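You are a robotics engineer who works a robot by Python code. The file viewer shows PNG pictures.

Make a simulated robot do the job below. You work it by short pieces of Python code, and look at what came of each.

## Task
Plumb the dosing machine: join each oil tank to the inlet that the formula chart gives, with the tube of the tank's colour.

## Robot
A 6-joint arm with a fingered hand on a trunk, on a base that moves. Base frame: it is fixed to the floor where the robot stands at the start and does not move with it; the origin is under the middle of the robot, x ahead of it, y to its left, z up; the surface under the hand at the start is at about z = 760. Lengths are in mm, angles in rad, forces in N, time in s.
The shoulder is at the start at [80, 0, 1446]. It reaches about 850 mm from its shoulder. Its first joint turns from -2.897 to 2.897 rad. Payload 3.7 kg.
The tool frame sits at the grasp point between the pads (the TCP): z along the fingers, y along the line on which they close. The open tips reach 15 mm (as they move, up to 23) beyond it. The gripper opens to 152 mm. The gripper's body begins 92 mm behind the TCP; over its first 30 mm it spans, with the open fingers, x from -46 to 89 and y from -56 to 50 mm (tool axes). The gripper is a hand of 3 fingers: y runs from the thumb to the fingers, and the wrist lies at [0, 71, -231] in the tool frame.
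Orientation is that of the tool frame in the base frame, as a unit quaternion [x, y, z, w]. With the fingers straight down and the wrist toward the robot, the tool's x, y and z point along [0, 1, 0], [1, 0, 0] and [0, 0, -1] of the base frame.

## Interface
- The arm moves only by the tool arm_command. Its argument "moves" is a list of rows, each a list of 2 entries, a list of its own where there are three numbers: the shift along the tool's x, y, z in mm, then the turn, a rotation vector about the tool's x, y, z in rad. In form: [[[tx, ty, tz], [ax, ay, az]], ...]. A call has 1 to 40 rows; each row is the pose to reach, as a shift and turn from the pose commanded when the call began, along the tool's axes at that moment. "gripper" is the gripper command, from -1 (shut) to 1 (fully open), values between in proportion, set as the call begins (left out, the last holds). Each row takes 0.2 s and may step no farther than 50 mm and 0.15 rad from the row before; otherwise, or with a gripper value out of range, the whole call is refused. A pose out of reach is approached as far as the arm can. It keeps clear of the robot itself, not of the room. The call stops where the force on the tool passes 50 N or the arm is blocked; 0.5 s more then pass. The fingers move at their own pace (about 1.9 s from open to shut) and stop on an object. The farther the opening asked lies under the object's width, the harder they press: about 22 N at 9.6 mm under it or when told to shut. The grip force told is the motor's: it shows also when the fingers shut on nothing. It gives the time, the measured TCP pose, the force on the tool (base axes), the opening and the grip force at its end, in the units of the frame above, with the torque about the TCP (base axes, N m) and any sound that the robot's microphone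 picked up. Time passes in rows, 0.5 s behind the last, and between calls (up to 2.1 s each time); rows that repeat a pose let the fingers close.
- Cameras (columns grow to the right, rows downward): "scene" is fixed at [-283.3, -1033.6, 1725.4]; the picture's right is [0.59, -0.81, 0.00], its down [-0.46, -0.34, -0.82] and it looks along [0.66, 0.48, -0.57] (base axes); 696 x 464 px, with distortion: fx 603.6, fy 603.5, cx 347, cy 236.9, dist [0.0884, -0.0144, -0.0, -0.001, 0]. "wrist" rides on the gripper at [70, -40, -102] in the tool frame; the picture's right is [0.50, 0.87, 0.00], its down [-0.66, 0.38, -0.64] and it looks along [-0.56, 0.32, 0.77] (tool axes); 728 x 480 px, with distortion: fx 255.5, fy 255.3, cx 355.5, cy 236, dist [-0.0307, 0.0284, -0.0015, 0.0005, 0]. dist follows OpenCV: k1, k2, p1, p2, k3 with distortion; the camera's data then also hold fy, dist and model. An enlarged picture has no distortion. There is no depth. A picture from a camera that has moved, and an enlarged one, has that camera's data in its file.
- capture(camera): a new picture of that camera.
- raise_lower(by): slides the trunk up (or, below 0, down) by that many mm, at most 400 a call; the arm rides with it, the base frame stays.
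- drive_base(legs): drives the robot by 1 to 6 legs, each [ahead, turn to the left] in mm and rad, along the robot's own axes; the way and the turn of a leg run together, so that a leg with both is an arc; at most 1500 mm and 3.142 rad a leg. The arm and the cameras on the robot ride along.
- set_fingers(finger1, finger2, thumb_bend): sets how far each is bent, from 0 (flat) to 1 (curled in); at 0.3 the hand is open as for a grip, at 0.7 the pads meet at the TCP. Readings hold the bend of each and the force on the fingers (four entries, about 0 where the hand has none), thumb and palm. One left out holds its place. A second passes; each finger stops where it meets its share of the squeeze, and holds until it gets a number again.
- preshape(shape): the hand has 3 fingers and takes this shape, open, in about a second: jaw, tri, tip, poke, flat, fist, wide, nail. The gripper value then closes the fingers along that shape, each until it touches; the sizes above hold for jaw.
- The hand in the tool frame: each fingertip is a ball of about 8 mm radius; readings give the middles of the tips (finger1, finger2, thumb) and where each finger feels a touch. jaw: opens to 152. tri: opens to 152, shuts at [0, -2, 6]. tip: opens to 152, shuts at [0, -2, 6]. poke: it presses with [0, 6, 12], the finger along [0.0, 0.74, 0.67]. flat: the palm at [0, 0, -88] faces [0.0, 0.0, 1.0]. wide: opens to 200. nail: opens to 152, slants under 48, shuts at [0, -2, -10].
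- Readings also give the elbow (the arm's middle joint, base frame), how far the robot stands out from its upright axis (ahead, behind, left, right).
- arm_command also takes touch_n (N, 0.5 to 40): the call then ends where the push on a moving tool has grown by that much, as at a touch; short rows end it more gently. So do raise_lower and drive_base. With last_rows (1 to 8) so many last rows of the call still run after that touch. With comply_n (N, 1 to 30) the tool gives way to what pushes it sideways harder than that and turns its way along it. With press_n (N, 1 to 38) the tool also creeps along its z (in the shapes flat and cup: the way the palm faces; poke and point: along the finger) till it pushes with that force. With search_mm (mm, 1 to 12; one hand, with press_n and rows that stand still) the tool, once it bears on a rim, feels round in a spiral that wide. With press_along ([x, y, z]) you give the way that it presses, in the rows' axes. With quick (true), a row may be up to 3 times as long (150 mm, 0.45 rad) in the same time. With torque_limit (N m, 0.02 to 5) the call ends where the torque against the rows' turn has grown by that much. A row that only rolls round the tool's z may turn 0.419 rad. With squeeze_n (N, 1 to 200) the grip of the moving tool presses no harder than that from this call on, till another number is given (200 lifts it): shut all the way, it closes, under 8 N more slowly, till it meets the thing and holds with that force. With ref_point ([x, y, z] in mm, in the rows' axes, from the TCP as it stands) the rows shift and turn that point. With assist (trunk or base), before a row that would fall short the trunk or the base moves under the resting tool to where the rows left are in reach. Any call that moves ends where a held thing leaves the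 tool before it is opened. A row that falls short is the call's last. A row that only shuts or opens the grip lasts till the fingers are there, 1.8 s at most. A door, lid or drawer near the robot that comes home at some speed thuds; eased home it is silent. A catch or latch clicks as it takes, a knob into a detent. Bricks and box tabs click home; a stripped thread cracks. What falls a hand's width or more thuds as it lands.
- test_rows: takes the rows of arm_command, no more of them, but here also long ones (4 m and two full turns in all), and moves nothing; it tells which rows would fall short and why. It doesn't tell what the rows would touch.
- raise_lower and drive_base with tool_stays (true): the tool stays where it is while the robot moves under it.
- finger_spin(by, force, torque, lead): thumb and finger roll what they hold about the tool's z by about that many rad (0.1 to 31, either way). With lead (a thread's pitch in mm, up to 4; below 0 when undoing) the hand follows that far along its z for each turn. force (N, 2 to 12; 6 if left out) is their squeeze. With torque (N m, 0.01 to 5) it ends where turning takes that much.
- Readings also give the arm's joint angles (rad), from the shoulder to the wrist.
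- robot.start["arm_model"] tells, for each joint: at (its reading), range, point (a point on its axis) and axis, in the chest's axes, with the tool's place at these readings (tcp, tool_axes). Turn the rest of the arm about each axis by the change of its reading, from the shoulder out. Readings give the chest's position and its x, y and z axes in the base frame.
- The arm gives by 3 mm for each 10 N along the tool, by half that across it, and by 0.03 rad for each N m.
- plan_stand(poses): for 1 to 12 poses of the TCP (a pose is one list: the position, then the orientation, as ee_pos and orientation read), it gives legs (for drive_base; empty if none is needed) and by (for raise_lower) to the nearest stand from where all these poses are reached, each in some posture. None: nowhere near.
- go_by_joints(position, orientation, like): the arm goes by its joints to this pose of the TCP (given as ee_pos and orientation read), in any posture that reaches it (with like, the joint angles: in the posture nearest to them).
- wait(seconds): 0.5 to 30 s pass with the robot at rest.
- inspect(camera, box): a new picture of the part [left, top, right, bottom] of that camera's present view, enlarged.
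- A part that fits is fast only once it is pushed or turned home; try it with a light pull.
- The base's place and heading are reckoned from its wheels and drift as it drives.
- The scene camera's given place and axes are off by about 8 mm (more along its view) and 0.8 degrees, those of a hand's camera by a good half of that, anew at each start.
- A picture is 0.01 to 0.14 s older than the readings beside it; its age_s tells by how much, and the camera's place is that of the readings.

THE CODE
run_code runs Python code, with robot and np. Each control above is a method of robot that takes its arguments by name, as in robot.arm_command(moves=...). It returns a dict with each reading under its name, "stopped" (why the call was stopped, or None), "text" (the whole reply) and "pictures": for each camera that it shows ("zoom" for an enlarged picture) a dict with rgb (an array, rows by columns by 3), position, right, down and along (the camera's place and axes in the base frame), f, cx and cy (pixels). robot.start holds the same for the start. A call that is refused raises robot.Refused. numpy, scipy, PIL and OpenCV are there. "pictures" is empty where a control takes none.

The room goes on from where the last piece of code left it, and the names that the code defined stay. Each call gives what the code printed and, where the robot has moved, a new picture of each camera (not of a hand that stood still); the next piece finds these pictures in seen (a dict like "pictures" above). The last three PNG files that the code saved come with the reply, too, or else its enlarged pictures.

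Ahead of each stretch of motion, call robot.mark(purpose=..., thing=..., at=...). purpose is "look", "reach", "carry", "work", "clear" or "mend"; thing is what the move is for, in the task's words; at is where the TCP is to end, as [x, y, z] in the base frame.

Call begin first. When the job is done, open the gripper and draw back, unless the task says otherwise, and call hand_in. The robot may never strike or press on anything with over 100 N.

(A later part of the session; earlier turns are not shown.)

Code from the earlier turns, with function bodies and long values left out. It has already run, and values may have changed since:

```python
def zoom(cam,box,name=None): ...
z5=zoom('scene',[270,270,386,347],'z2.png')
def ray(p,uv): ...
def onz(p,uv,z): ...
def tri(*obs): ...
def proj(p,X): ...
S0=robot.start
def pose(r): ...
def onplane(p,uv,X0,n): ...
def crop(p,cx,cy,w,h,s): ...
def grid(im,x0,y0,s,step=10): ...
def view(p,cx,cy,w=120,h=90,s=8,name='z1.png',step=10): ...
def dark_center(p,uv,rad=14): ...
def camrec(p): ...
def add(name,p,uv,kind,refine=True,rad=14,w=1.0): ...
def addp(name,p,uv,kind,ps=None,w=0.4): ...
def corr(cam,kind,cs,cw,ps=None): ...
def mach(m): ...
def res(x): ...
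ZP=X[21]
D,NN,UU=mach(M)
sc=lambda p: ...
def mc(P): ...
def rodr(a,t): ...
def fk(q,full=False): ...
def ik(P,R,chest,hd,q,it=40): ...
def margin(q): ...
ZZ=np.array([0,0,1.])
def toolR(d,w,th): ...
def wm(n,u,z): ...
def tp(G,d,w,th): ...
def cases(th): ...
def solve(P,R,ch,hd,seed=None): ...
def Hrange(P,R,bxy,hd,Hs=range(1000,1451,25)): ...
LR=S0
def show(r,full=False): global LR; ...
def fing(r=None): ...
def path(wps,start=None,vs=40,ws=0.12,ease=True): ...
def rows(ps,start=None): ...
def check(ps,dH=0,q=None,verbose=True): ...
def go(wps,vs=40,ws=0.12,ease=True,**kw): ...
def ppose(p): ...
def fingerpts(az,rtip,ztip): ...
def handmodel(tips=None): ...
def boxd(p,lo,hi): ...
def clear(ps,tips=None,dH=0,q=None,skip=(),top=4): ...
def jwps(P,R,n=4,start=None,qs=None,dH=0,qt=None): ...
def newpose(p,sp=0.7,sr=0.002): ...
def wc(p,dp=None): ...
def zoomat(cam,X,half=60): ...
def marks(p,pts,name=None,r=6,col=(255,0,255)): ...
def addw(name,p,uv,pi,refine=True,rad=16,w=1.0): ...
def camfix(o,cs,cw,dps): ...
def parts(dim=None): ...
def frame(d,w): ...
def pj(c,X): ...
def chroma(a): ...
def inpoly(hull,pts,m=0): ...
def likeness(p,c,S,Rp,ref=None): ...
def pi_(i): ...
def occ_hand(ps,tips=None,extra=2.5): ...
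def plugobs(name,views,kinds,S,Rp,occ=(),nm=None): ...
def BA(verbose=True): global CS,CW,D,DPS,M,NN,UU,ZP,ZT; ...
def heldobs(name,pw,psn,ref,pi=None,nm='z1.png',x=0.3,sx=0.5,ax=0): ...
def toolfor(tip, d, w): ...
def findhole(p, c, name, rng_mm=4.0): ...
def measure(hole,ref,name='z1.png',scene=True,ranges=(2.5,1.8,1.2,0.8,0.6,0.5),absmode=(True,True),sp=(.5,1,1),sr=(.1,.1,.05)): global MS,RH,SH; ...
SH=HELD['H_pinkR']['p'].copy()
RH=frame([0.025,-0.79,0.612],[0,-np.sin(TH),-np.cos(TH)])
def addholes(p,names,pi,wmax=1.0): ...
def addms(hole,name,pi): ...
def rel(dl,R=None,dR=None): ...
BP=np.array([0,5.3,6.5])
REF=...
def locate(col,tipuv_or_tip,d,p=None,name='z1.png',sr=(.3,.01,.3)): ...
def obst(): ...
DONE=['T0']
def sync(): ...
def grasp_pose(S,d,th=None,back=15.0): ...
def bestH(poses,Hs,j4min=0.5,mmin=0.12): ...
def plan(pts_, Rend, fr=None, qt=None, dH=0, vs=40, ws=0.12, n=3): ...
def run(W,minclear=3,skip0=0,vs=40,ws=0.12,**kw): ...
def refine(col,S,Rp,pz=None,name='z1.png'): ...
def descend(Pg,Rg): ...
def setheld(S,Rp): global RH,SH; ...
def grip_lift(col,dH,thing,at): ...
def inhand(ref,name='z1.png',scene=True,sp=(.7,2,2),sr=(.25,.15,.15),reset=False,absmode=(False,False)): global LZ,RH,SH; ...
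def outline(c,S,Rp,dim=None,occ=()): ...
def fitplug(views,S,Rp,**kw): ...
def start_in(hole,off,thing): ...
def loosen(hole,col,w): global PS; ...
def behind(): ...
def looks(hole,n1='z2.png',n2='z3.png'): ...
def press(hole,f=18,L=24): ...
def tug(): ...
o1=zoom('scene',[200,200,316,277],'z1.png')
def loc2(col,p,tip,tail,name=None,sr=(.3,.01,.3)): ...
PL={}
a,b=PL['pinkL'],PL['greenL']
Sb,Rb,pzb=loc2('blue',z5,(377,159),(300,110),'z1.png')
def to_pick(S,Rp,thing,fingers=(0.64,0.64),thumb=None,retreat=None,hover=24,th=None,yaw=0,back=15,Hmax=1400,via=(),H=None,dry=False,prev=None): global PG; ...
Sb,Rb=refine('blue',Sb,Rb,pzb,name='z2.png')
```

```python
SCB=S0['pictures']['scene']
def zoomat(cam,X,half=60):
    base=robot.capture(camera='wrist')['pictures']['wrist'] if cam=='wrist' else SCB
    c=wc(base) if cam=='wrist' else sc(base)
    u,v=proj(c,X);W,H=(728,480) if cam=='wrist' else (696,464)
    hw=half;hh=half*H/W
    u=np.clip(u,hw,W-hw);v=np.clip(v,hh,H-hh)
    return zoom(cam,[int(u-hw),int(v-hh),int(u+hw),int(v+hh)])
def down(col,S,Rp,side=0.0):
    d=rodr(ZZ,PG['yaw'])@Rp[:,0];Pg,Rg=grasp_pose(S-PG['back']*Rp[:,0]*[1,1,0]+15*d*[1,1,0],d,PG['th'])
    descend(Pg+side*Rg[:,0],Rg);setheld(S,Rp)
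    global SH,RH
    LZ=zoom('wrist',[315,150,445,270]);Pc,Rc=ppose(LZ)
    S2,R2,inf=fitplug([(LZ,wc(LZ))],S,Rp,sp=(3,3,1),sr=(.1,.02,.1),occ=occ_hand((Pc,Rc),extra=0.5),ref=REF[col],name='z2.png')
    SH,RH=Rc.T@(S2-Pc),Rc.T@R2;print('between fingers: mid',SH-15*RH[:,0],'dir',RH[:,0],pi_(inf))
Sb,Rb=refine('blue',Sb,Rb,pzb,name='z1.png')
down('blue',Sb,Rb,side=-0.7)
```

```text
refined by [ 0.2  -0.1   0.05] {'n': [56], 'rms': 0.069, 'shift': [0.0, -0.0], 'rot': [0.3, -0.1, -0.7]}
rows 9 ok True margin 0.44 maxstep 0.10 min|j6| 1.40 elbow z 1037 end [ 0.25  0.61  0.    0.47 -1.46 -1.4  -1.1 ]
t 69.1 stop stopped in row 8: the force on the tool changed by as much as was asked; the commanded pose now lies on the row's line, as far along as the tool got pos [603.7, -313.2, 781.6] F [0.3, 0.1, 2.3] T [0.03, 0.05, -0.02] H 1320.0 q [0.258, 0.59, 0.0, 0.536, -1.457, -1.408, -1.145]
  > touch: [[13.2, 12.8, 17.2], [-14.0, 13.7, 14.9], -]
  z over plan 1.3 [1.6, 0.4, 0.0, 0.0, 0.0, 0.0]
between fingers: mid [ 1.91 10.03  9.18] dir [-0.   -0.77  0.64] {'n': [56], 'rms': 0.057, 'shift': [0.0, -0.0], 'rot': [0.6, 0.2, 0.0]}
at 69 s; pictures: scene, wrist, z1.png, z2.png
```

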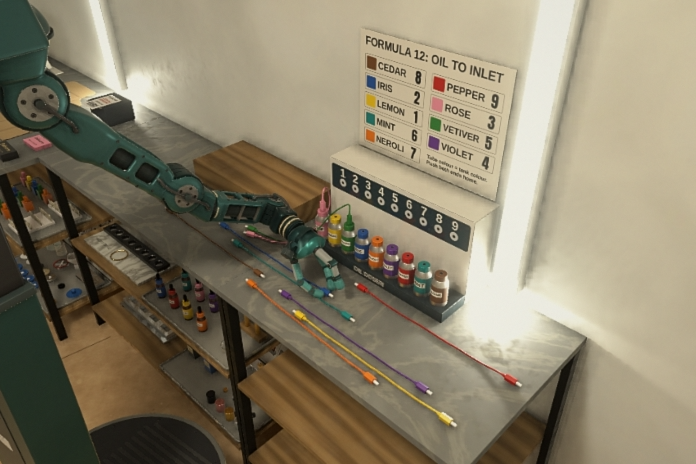

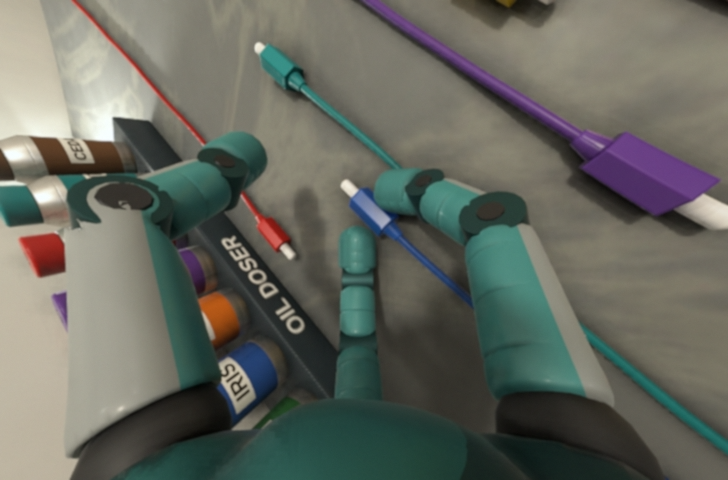

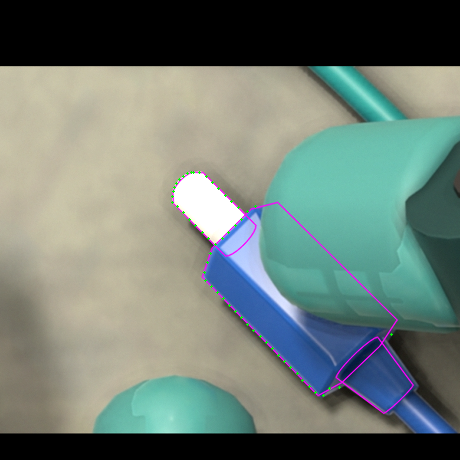

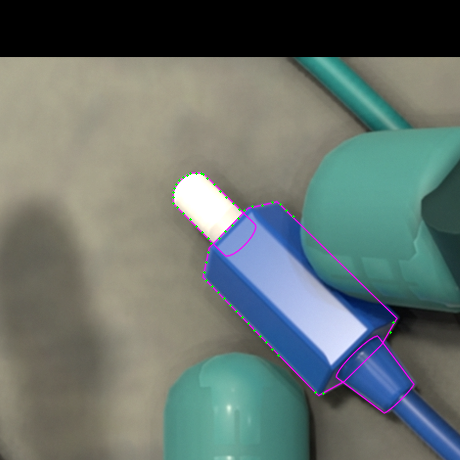

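```python
def grip(col,b=0.77):
    show(robot.set_fingers(finger1=b,finger2=b));fing()
    return inhand(REF[col],name='z1.png')
grip('blue')
Pt,Rt=toolfor(D['T3']+[0,0,8],-ZZ,-NN);P,R=pose(LR)
W=plan([wm(-142,0,815),wm(-140,125,865),wm(-85,40,915),Pt-22*NN+[0,0,22],Pt],Rt,[0.0,0.1,0.55,0.95,1]);ps=path(W);ok,q=check(ps);clear(ps[2:])
```

```text
t 70.2 stop None pos [602.6, -312.5, 780.8] F [-0.3, 0.0, 0.2] T [0.01, 0.03, -0.01] H 1320.0 q [0.258, 0.59, 0.0, 0.534, -1.457, -1.407, -1.141]
  > touch: [[5.1, 9.4, 6.4], [-7.1, 8.6, 6.4], -]
  bend [0.69, 0.67, 0.45] ff [3.5, 3.2, 0.1, 0.0, 0.0, 0.1] tips [[10.7, 6.2, 4.6], [-12.7, 7.0, 4.7], [-0.3, -56.6, 6.0]] w 48.6 gf 3.3
inhand mid [-0.34  9.77  9.7 ] tip [ -0.41 -11.07  26.87] pitch 39.5 yaw -0.1 {'n': [44, 53], 'rms': 0.063, 'shift': [0.0, 0.0, 0.9, -0.72], 'rot': [-0.8, -0.6, 0.1]}
rows 22 ok True margin 0.08 maxstep 0.17 min|j6| 1.19 elbow z 1039 end [ 0.66  0.64  0.    1.22  0.09 -1.7  -0.51]
  clear [('f14', 'plugT2', np.float64(13.9), 19), ('f15', 'plugT2', np.float64(14.4), 19), ('th6', 'tanks', np.float64(17.8), 19), ('f16', 'plugT2', np.float64(22.0), 19)]
at 70 s; pictures: scene, wrist, z1.png
```

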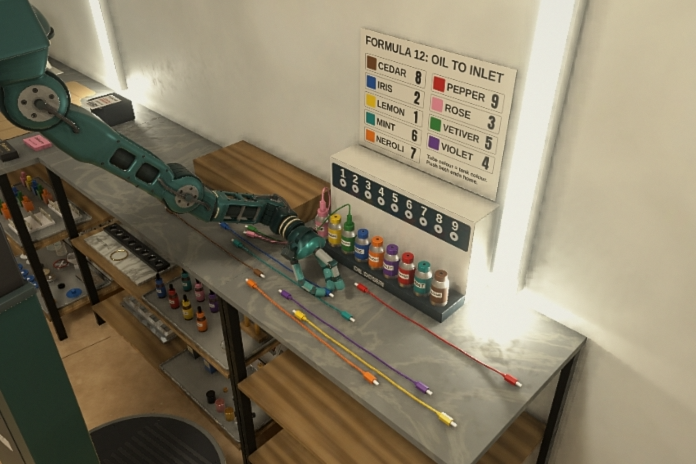

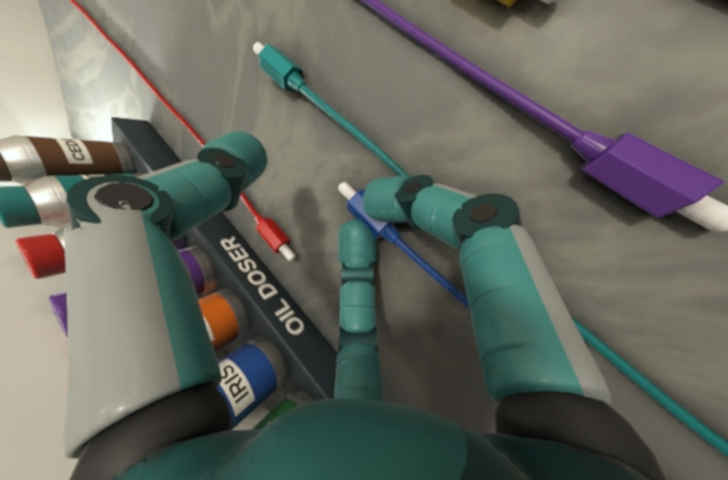

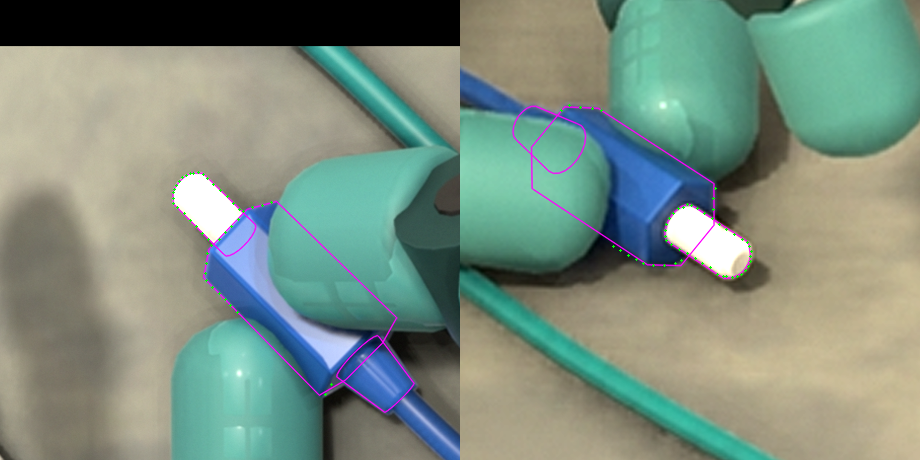

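```python
grip('blue',0.81)
```

```text
t 71.1 stop None pos [602.7, -312.6, 780.8] F [-0.2, -0.1, 0.8] T [0.01, 0.02, -0.01] H 1320.0 q [0.258, 0.59, 0.0, 0.532, -1.457, -1.407, -1.141]
  > touch: [[4.4, 7.8, 7.6], [-6.0, 7.5, 7.6], -]
  bend [0.69, 0.68, 0.45] ff [8.8, 8.1, 0.0, 0.0, 0.1, 0.0] tips [[10.0, 5.9, 3.4], [-12.2, 6.7, 3.1], [-0.3, -56.6, 6.0]] w 48.2 gf 8.3
inhand mid [-0.4   9.48  9.5 ] tip [ -0.9  -11.77  26.15] pitch 38.1 yaw -1.1 {'n': [43, 52], 'rms': 0.06, 'shift': [0.0, 0.0, 0.88, -0.72], 'rot': [1.1, -1.4, 0.9]}
at 71 s; pictures: scene, wrist, z1.png
```

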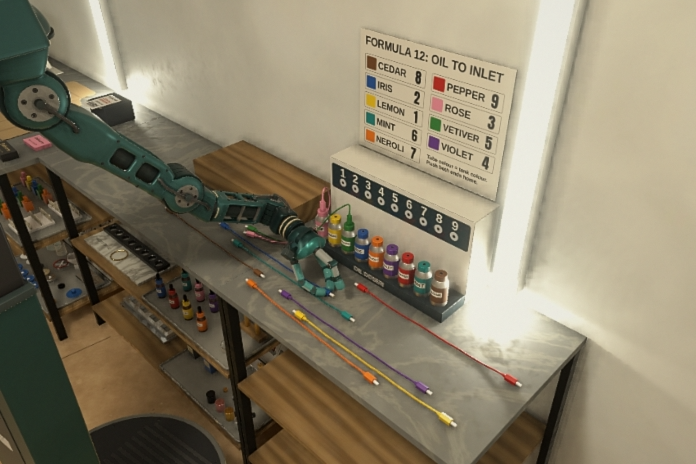

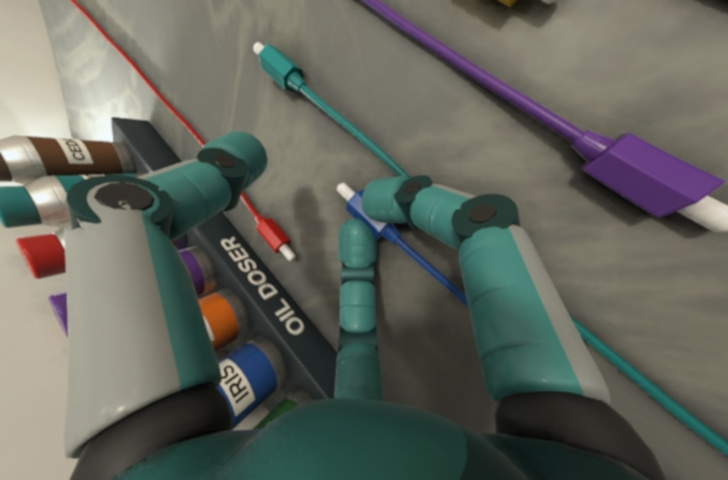

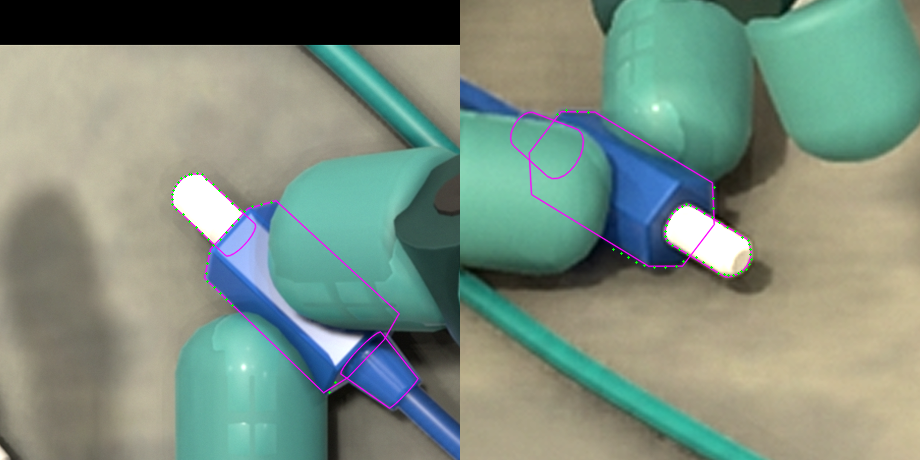

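```python
Pt,Rt=toolfor(D['T3']+[0,0,8],-ZZ,-NN);P,R=pose(LR)
robot.mark(purpose='carry',thing='blue tube to the iris tank',at=Pt.tolist())
W=plan([wm(-142,-5,820),wm(-140,125,865),wm(-90,40,915),Pt-25*NN+[0,0,20],Pt],Rt,[0.0,0.1,0.55,0.95,1]);run(W,skip0=2);fing()
off=measure('T3',REF['blue'])
o1=zoom('scene',[200,190,400,330],'z2.png')
```

```text
rows 22 ok True margin 0.09 maxstep 0.20 min|j6| 1.19 elbow z 1036 end [ 0.67  0.63  0.    1.23  0.12 -1.68 -0.51]
  clear [('f14', 'plugT2', np.float64(14.7), 19), ('f15', 'plugT2', np.float64(15.3), 19), ('th6', 'tanks', np.float64(16.1), 19)]
t 76.1 stop None pos [728.2, -320.6, 904.3] F [-0.2, 0.6, -0.3] T [0.04, 0.02, -0.03] H 1320.0 q [0.677, 0.621, 0.0, 1.236, 0.126, -1.684, -0.506]
  > touch: [[4.4, 7.3, 9.8], [-5.4, 7.8, 7.1], -]
  bend [0.7, 0.68, 0.45] ff [9.0, 7.9, 0.0, 0.1, 0.0, 0.0] tips [[10.0, 5.9, 3.4], [-12.2, 6.7, 3.1], [-0.3, -56.6, 6.0]] w 48.0 gf 8.3
inhand tip [ -1.31 -12.18  25.84] pitch 34.9 yaw -2.1 {'n': [42, 32], 'rms': 0.062, 'shift': [0.0, -0.0, -0.39, 0.2], 'rot': [-1.1, -3.2, 0.9]} hole w 0.40 r 3.56 s 0.68 r 3.20
  hole-tip (n,u,z) wrist+pose [ 0.75 -2.69 -9.59]
  hole-tip (n,u,z) two views  [ 1.04 -2.54 -9.78] skew [0.1, 0.1] [0.1, 0.1]
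  plug dir (n,u,z) [-0.05  0.01 -1.  ] pose [ 728.91 -321.46  907.25] [728.2, -320.6, 904.3]
at 76 s; pictures: scene, wrist, z1.png, z2.png
```

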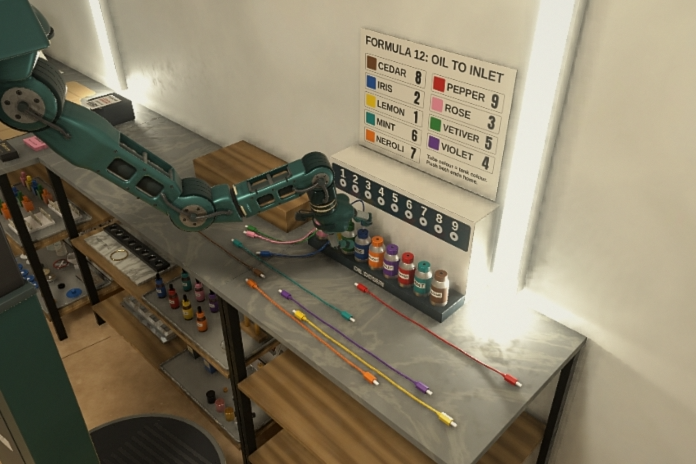

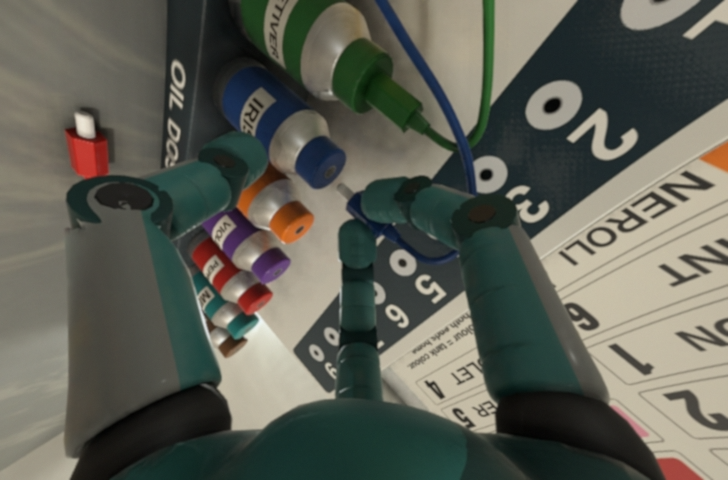

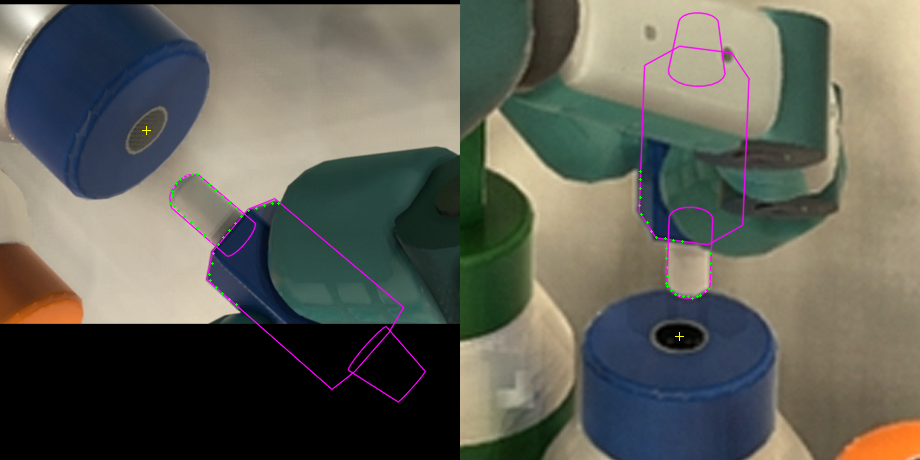

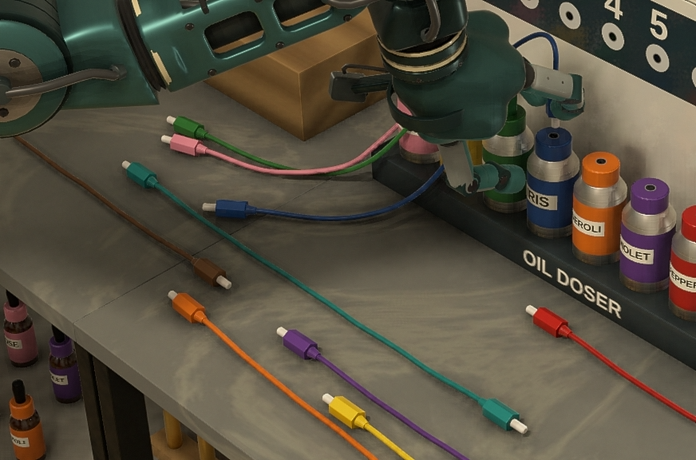

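```python
f1,f2=start_in('T3',off,'blue tube into the iris tank')
```

```text
t 78.4 stop stopped in row 9: the force on the tool changed by as much as was asked; the commanded pose now lies on the row's line, as far along as the tool got pos [728.9, -318.4, 890.6] F [0.0, 0.0, -0.4] T [0.0, 0.01, -0.03] H 1320.0 q [0.672, 0.614, 0.0, 1.194, 0.122, -1.635, -0.508]
  > touch: [[5.5, 8.4, 9.0], [-6.9, 7.9, 7.2], -]
  bend [0.7, 0.68, 0.45] ff [9.3, 8.1, 0.0, 0.0, 0.1, 0.0] tips [[10.0, 5.9, 3.4], [-12.2, 6.7, 3.1], [-0.3, -56.6, 6.0]] w 48.0 gf 8.8
moved 6.2254978048124485 deep by the arm
at 78 s; pictures: scene, wrist, z1.png, z2.png
```

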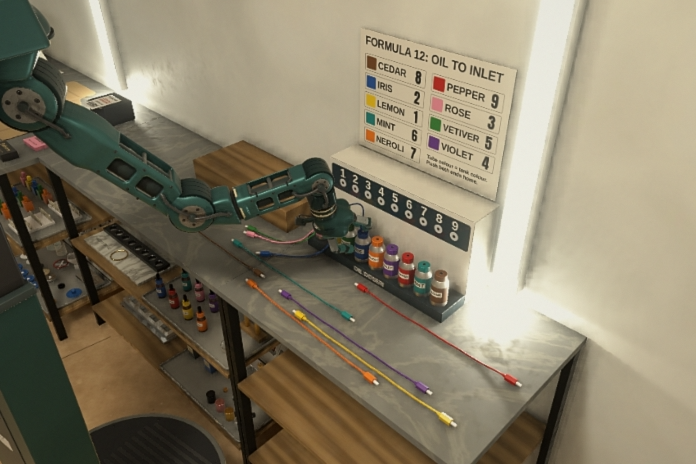

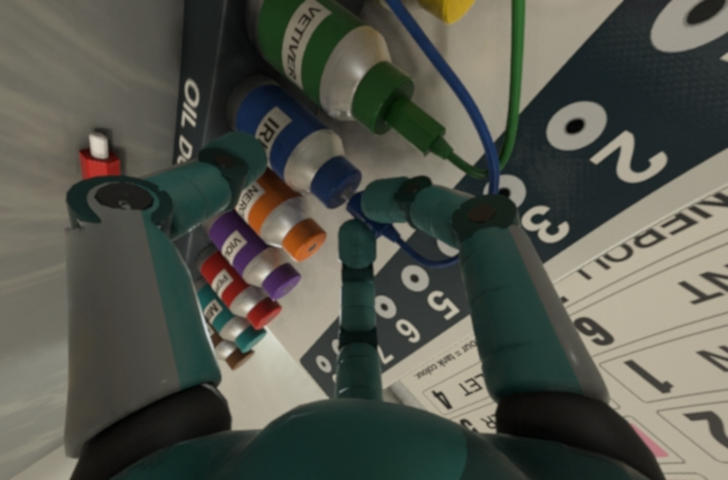

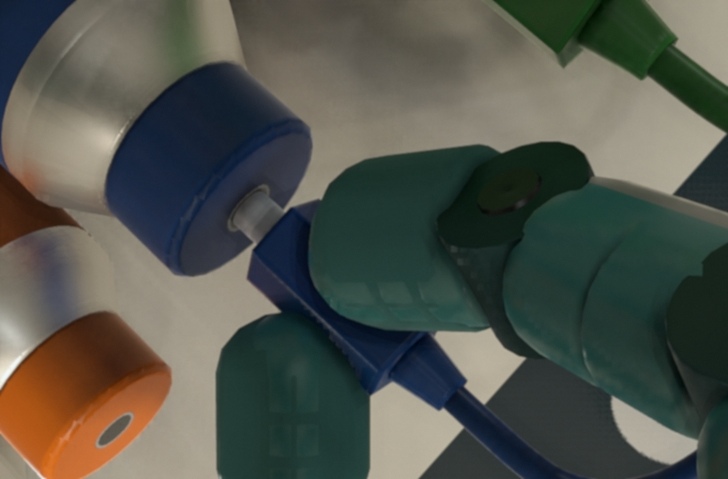

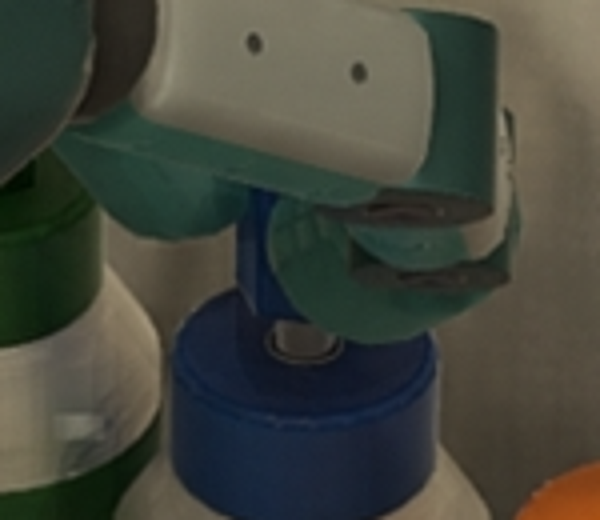

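```python
def loosen(hole,col,w,b=0.635,thp=38):
    global PS
    ax=-ZZ if hole[0]=='T' else NN
    show(robot.set_fingers(finger1=b,finger2=b))
    f3=zoom('wrist',[310,150,460,270]);Pc,Rc=ppose(f3);cw_=wc(f3)
    Sg=Pc+Rc@SH
    S,Rp,inf=fitplug([(f3,cw_)],Sg,Rc@RH,sp=(.7,2,2),pframe=Rc,sr=(.3,.1,.1),occ=occ_hand((Pc,Rc),extra=0.5)+[(Sg+ax*13.5,13)],ref=REF[col],name='z1.png',ranges=(3,2,1.5,1,.7,.6),absmode=[True])
    m3=lambda v:np.array([v@NN,v@UU,v[2]])
    print('shoulder-hole',m3(S-D[hole]),'moved in hand',Rc.T@(S-Sg),'dir',m3(Rp[:,0]),pi_(inf))
    Rn=toolR(ax,w,np.radians(thp));tgt=S-32.5*(0.5*Rp[:,0]+0.5*ax)
    PS=dict(P=Pc,R=Rc,Pn=tgt-Rn@BP,Rn=Rn,S=S,ax=ax)
    return np.linalg.norm(S-Sg)<3 and (D[hole]-S)@ax<9 and Rp[:,0]@ax>0.985 and inf['n'][0]>20
if loosen('T3','blue',-NN): behind()
f3=looks('T3')
```

```text
t 79.6 stop None pos [730.1, -320.6, 891.3] F [-0.3, 0.2, 0.4] T [0.0, 0.01, -0.01] H 1320.0 q [0.672, 0.614, 0.0, 1.194, 0.124, -1.635, -0.508]
shoulder-hole [0.53 0.11 5.25] moved in hand [-0.08  0.01  0.49] dir [-0.02  0.01 -1.  ] {'n': [59], 'rms': 0.065, 'shift': [0.0, -0.0], 'rot': [-10.5, 1.6, -0.2]}
t 80.3 stop None pos [733.9, -320.5, 909.6] F [1.5, -0.6, -0.7] T [-0.01, -0.01, 0.02] H 1320.0 q [0.663, 0.637, 0.0, 1.222, 0.112, -1.679, -0.496]
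t 81.1 stop None pos [734.2, -320.6, 909.8] F [0.2, -0.2, 1.3] T [-0.03, -0.03, 0.0] H 1320.0 q [0.663, 0.637, 0.0, 1.222, 0.112, -1.677, -0.496]
  > touch: [[6.2, -1.5, 9.9], [-5.9, -0.4, 10.4], -]
  bend [0.72, 0.71, 0.45] ff [4.4, 5.6, 0.1, 0.0, 0.0, 0.1] tips [[6.9, 4.9, 1.3], [-7.1, 4.1, 1.5], [-0.3, -56.6, 6.0]] w 46.0 gf 4.8
at 81 s; pictures: scene, wrist, z1.png, z2.png, z3.png
```

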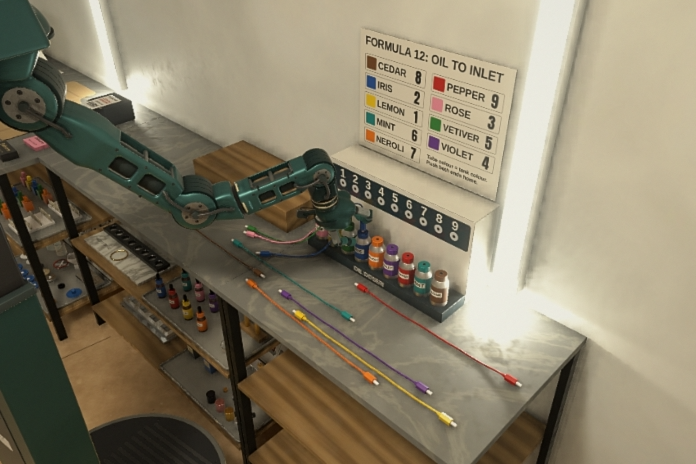

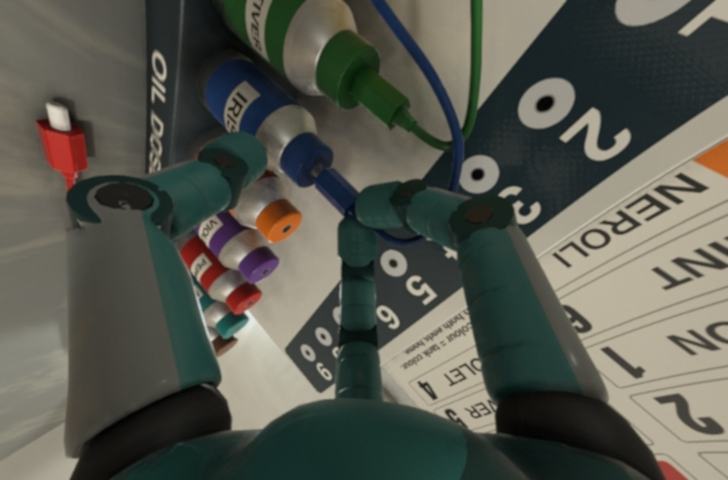

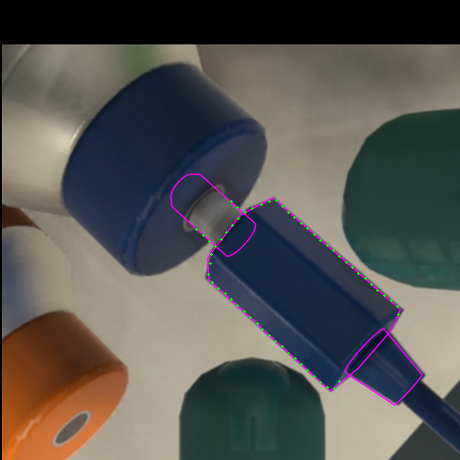

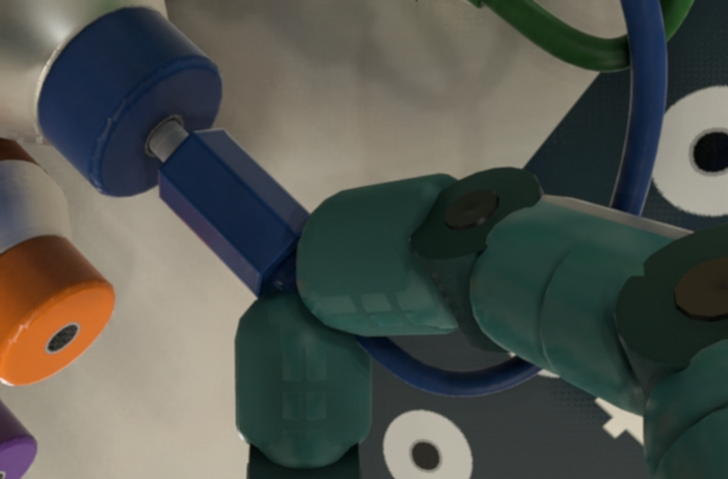

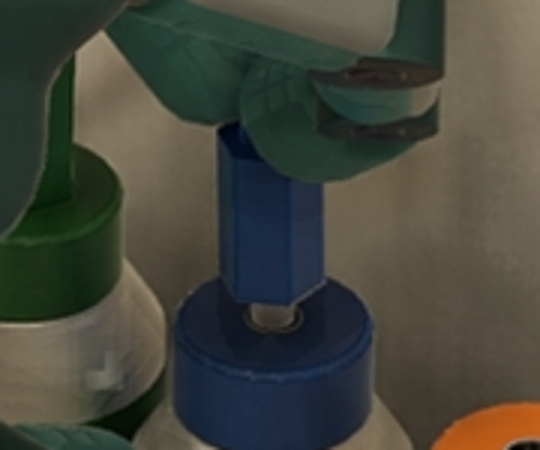

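```python
if press('T3'): tug();DONE.append('T3')
f3=looks('T3')
o1=zoom('scene',[215,205,331,282],'z1.png')
```

```text
t 83.8 stop stopped in row 10: the force on the tool changed by as much as was asked; the commanded pose now lies on the row's line, as far along as the tool got pos [739.5, -321.6, 900.7] F [0.4, 1.0, 4.9] T [0.04, -0.06, -0.02] H 1319.3 q [0.66, 0.627, 0.0, 1.192, 0.112, -1.609, -0.504]
  > touch: [[5.3, 0.0, 8.6], [-5.4, 0.4, 9.2], -]
  > heard: snap
went 8.8
t 85.0 stop stopped in row 3: the held thing left the tool; the commanded pose is now the measured one pos [739.1, -321.6, 904.1] F [-0.1, 1.1, -5.3] T [0.05, 0.02, 0.02] H 1319.0 q [0.658, 0.635, 0.0, 1.203, 0.108, -1.641, -0.499]
at 85 s; pictures: scene, wrist, z2.png, z3.png, z1.png
```

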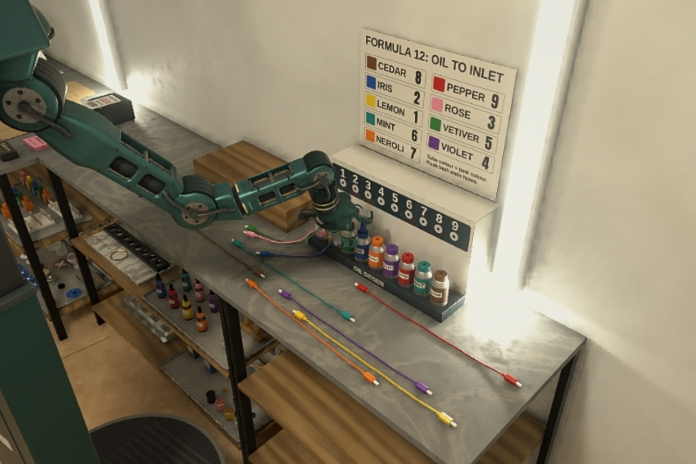

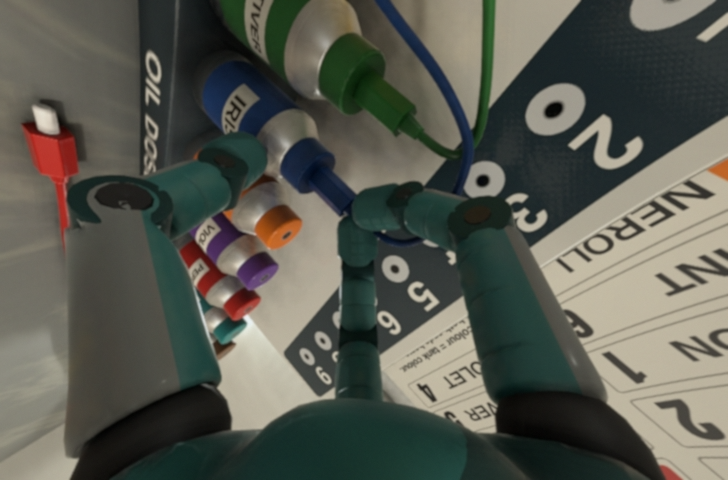

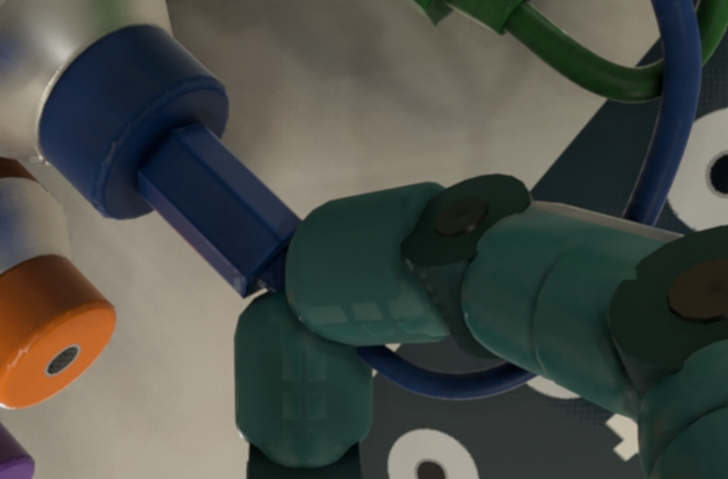

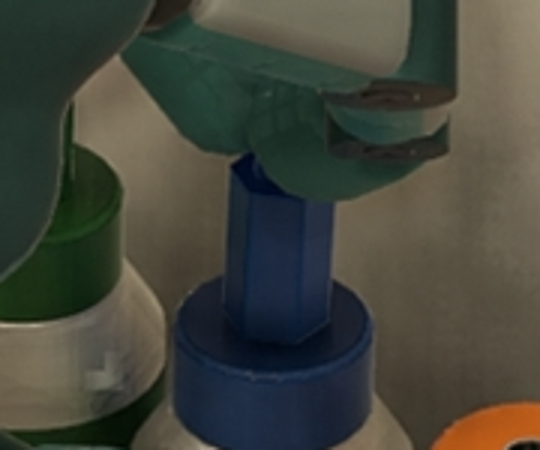

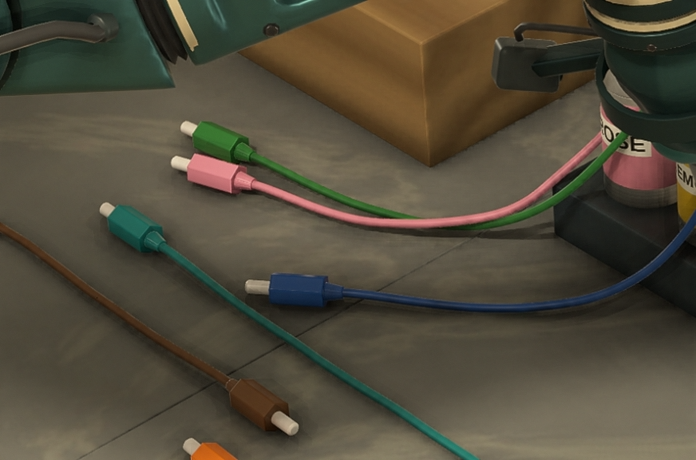

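```python
St,Rt_,pzt=loc2('teal',z5,(504,304),(420,248),'z1.png')
bxy=np.array(LR['chest position'][:2]);hd=LR['robot x, y, heading'][2]
for i in (7,8):
  for a in (15,25,35,45):
    w=-NN*np.cos(np.radians(a))-UU*np.sin(np.radians(a))
    print(i,a,[Hrange(*tp(D['T%d'%i]+[0,0,dz],-ZZ,w,np.radians(38)),bxy,hd,range(1100,1400,20)) for dz in (18,50)])
print(Hrange(*grasp_pose(St,Rt_[:,0]),bxy,hd))
```

```text
teal S [ 560.43 -416.37  766.72] m [-167.15   69.92  766.72] dir n,u 0.004 1.0 {'n': [84], 'rms': 0.05, 'shift': [-0.0, -0.0], 'rot': [-4.6, -0.1, 0.5]}
7 15 [(1100, 1220, array([ 0.89,  1.13,  0.  ,  0.49,  0.1 , -1.44, -0.49])), (1100, 1240, array([ 0.89,  1.12,  0.  ,  0.55,  0.1 , -1.49, -0.49]))]
7 25 [(1100, 1240, array([ 0.85,  1.05,  0.  ,  0.59,  0.06, -1.44, -0.28])), (1100, 1280, array([ 0.85,  1.06,  0.  ,  0.55,  0.06, -1.41, -0.28]))]
7 35 [(1100, 1260, array([ 0.8 ,  1.03,  0.  ,  0.56,  0.01, -1.38, -0.06])), (1100, 1300, array([ 0.8 ,  1.04,  0.  ,  0.51,  0.01, -1.34, -0.06]))]
7 45 [(1100, 1260, array([ 0.76,  1.04,  0.  ,  0.53, -0.03, -1.37,  0.17])), (1100, 1300, array([ 0.76,  1.06,  0.  ,  0.48, -0.03, -1.33,  0.17]))]
8 15 [None, None]
8 25 [None, None]
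8 35 [None, None]
8 45 [None, None]
(1000, 1325, array([ 0.49,  0.54,  0.  ,  0.61, -1.55, -1.18, -1.18]))
at 85 s; pictures: z1.png
```

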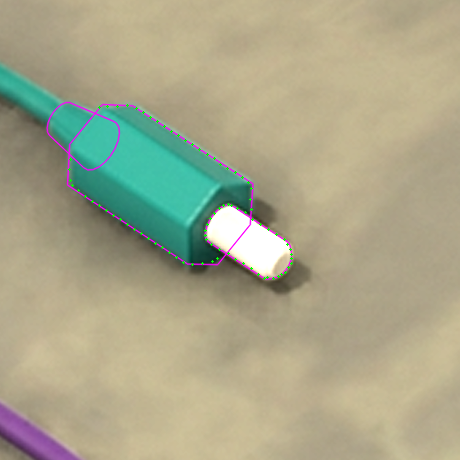

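```python
to_pick(St,Rt_,'teal tube, right plug',fingers=(0.64,0.64),retreat=-40*NN+[0,0,14],prev='blue tube at the iris tank',H=1220)
St,Rt_=refine('teal',St,Rt_,pzt,name='z1.png')
down('teal',St,Rt_)
```

```text
rows 20 ok True margin 0.21 maxstep 0.14 min|j6| 1.26 elbow z 1012 end [ 0.49  0.4   0.    1.36 -1.32 -1.26 -1.83]
  clear [('f26', 'plugT3', np.float64(40.2), 0), ('f16', 'plugT3', np.float64(40.4), 0), ('f25', 'plugT3', np.float64(42.0), 0), ('f15', 'plugT3', np.float64(42.8), 0)]
H 1220 dH -99.0 at grasp
  clear [('th6', 'bench', np.float64(43.8), 1), ('th5', 'bench', np.float64(49.4), 1), ('th4', 'bench', np.float64(57.6), 1), ('body', 'bench', np.float64(59.9), 1), ('th3', 'bench', np.float64(69.5), 1)]
t 85.9 stop None pos [739.3, -322.3, 905.4] F [-0.4, -0.7, 0.3] T [-0.01, -0.02, -0.02] H 1319.0 q [0.66, 0.634, 0.0, 1.206, 0.11, -1.642, -0.499]
rows 20 ok True margin 0.21 maxstep 0.14 min|j6| 1.26 elbow z 1012 end [ 0.49  0.4   0.    1.36 -1.32 -1.26 -1.83]
  clear [('f26', 'plugT3', np.float64(32.7), 0), ('f16', 'plugT3', np.float64(34.6), 0), ('f25', 'plugT3', np.float64(38.2), 0)]
t 90.4 stop None pos [561.6, -403.4, 900.2] F [-1.0, 0.0, -0.1] T [-0.01, -0.01, -0.01] H 1319.0 q [0.49, 0.4, 0.0, 1.353, -1.323, -1.26, -1.826]
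t 92.1 stop None pos [561.8, -402.5, 802.7] F [0.1, -1.2, -0.6] T [-0.03, -0.02, -0.02] H 1221.8 q [0.49, 0.4, 0.0, 1.356, -1.323, -1.262, -1.827]
  bend [0.64, 0.64, 0.45] ff [0.0, 0.0, 0.1, 0.1, 0.1, 0.0] tips [[17.9, 9.5, 6.0], [-16.4, 9.8, 6.0], [-0.3, -56.6, 6.0]] w 52.9 gf 0.1
refined by [ 0.82 -0.39  0.03] {'n': [50], 'rms': 0.056, 'shift': [0.0, -0.0], 'rot': [1.2, -0.0, -0.8]}
rows 9 ok True margin 0.74 maxstep 0.03 min|j6| 1.25 elbow z 922 end [ 0.49  0.42  0.    1.22 -1.36 -1.25 -1.7 ]
t 94.3 stop stopped in row 8: the force on the tool changed by as much as was asked; the commanded pose now lies on the row's line, as far along as the tool got pos [563.7, -403.1, 780.1] F [0.1, 1.6, 2.8] T [0.02, -0.03, 0.0] H 1221.8 q [0.487, 0.414, 0.0, 1.251, -1.354, -1.251, -1.731]
  > touch: [[12.8, 13.0, 16.5], [-13.8, 14.0, 15.6], -]
  z over plan -0.2 [1.5, 1.5, 0.0, 0.1, 0.0, 0.1]
between fingers: mid [ 0.63  9.61 10.39] dir [ 0.01 -0.77  0.64] {'n': [60], 'rms': 0.063, 'shift': [0.0, -0.0], 'rot': [1.8, -0.3, -0.4]}
at 94 s; pictures: scene, wrist, z1.png, z2.png
```

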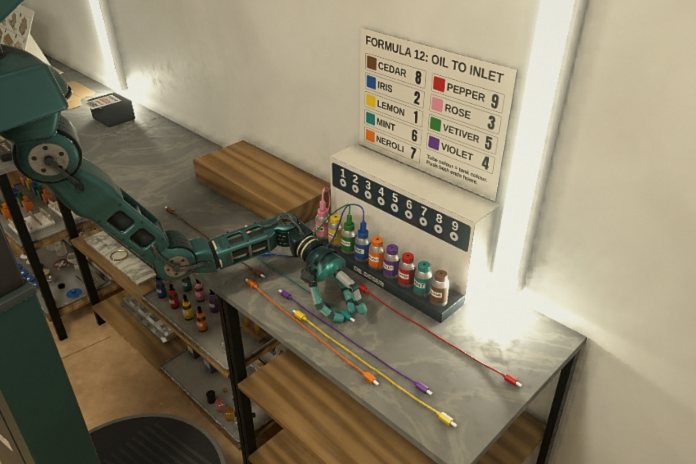

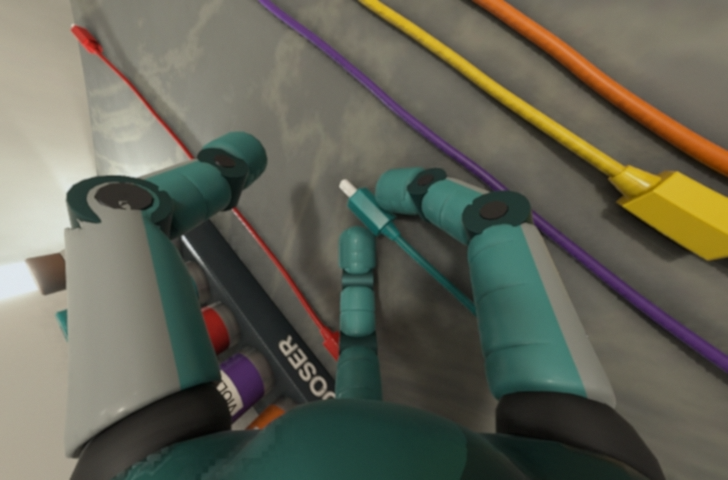

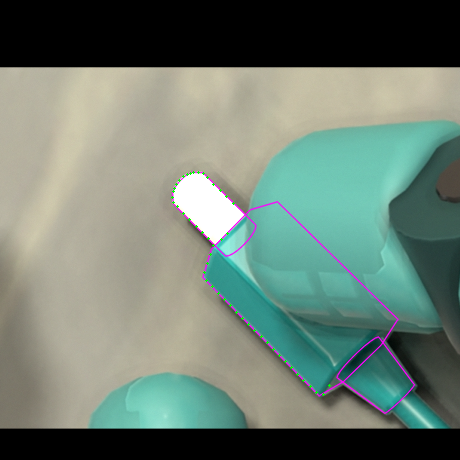

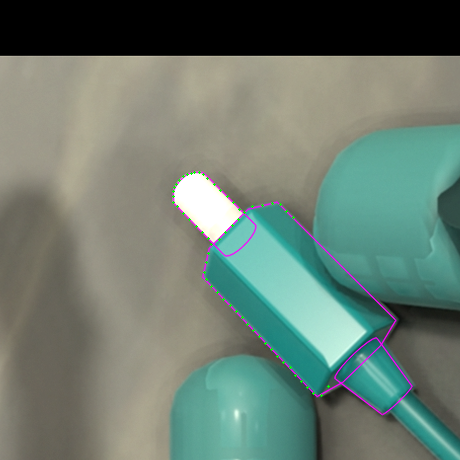

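```python
def grip2(col):
    show(robot.set_fingers(finger1=0.695,finger2=0.695));fing()
    show(robot.set_fingers(finger1=0.8,finger2=0.8));fing()
    return inhand(REF[col],name='z3.png')
def lean(a): return -NN*np.cos(np.radians(a))+UU*np.sin(np.radians(a))
grip2('teal')
WT=lean(-25)
Pt,Rt=toolfor(D['T7']+[0,0,8],-ZZ,WT);P,R=pose(LR)
W=plan([wm(-168,95,820),wm(-165,215,860),wm(-95,185,915),Pt+25*WT+[0,0,20],Pt],Rt,[0.0,0.1,0.55,0.95,1]);ps=path(W);ok,q=check(ps);clear(ps[2:])
```

```text
t 95.6 stop None pos [563.6, -402.5, 781.7] F [0.9, -0.1, 5.1] T [-0.04, -0.02, 0.03] H 1221.8 q [0.487, 0.412, 0.0, 1.257, -1.354, -1.251, -1.735]
  > touch: [[10.7, 11.5, 18.6], [-10.7, 12.2, 17.2], -]
  bend [0.65, 0.64, 0.45] ff [2.4, 2.4, 0.1, 0.1, 0.0, 0.0] tips [[13.9, 7.8, 9.5], [-14.4, 9.9, 8.1], [-0.3, -56.6, 6.0]] w 50.7 gf 2.2
t 96.6 stop None pos [563.3, -401.9, 780.2] F [0.0, 0.2, 1.6] T [-0.01, 0.0, 0.03] H 1221.8 q [0.489, 0.412, 0.0, 1.255, -1.353, -1.251, -1.733]
  > touch: [[5.8, 8.8, 9.6], [-8.5, 9.4, 9.6], -]
  bend [0.67, 0.66, 0.45] ff [6.8, 7.1, 0.0, 0.0, 0.0, 0.0] tips [[12.2, 8.0, 8.3], [-12.7, 6.9, 7.0], [-0.3, -56.6, 6.0]] w 49.1 gf 7.0
inhand mid [ 0.01  8.52 10.91] tip [ -0.21 -12.4   27.98] pitch 39.2 yaw -0.5 {'n': [46, 56], 'rms': 0.056, 'shift': [0.0, -0.0, 0.5, -1.03], 'rot': [2.7, -0.4, 1.3]}
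rows 25 ok True margin 0.19 maxstep 0.17 min|j6| 1.07 elbow z 924 end [ 0.85  1.06  0.    0.73  0.06 -1.61 -0.27]
  clear [('th6', 'tanks', np.float64(14.0), 22), ('th6', 'caps', np.float64(18.6), 22), ('th5', 'tanks', np.float64(19.9), 22), ('th5', 'caps', np.float64(23.5), 22)]
at 97 s; pictures: scene, wrist, z3.png
```

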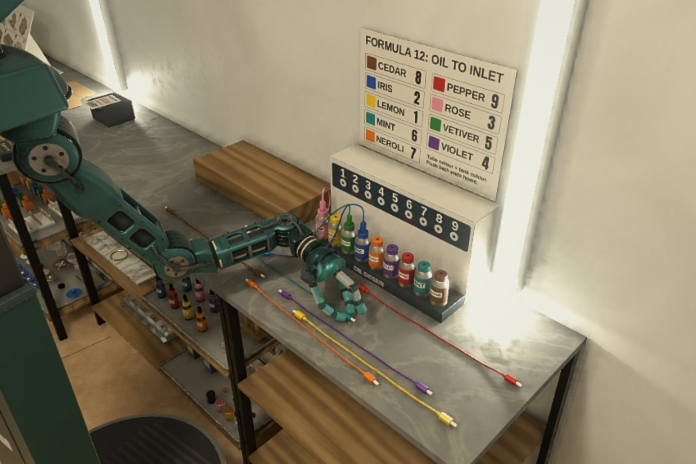

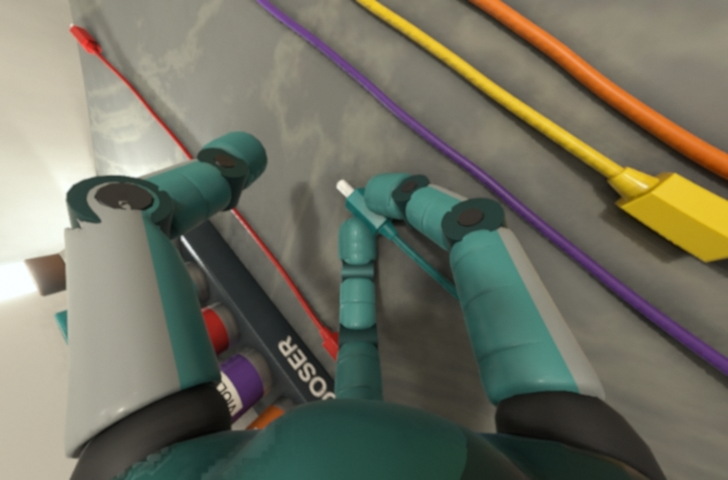

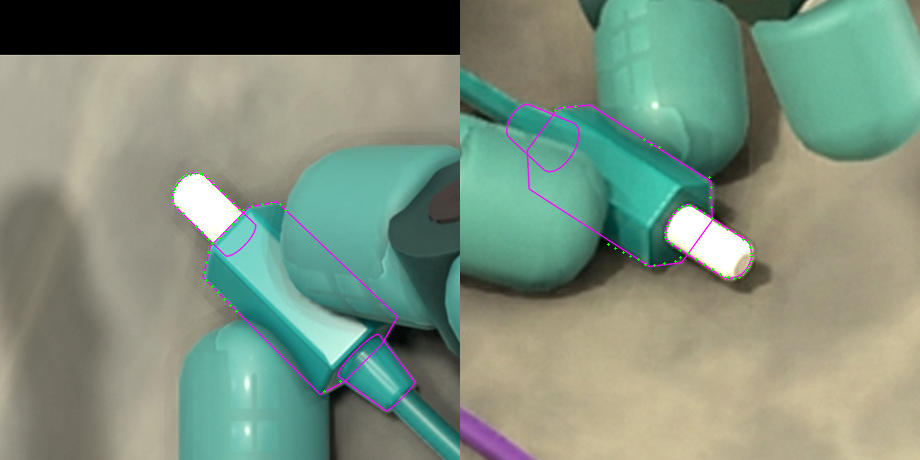

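```python
robot.mark(purpose='carry',thing='teal tube to the mint tank',at=Pt.tolist())
run(W,skip0=2);fing()
off=measure('T7',REF['teal'])
o1=zoom('scene',[220,200,460,360],'z2.png')
```

```text
rows 25 ok True margin 0.19 maxstep 0.17 min|j6| 1.07 elbow z 924 end [ 0.85  1.06  0.    0.73  0.06 -1.61 -0.27]
  clear [('th6', 'tanks', np.float64(14.0), 22), ('th6', 'caps', np.float64(18.6), 22), ('th5', 'tanks', np.float64(19.9), 22)]
t 102.2 stop None pos [703.1, -508.7, 907.6] F [-0.3, -0.2, -0.8] T [0.01, 0.02, -0.03] H 1221.8 q [0.857, 1.059, 0.0, 0.735, 0.061, -1.614, -0.269]
  > touch: [[6.2, 8.6, 10.1], [-7.2, 8.9, 9.4], -]
  bend [0.67, 0.66, 0.45] ff [5.5, 5.1, 0.0, 0.1, 0.0, 0.0] tips [[10.9, 6.0, 8.5], [-12.7, 6.9, 7.0], [-0.3, -56.6, 6.0]] w 48.8 gf 6.1
inhand tip [ -0.79 -12.47  27.86] pitch 37.1 yaw -2.3 {'n': [41, 17], 'rms': 0.064, 'shift': [0.0, -0.0, -2.73, 0.54], 'rot': [4.0, -2.0, 2.0]} hole w 0.49 r 3.65 s 0.71 r 3.31
  hole-tip (n,u,z) wrist+pose [  2.04  -4.22 -10.5 ]
  hole-tip (n,u,z) two views  [ 1.49 -5.26 -9.91] skew [1.0, 1.0] [0.8, 0.8]
  plug dir (n,u,z) [-0.04  0.01 -1.  ] pose [ 701.92 -508.    907.8 ] [703.1, -508.7, 907.6]
at 102 s; pictures: scene, wrist, z1.png, z2.png
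```

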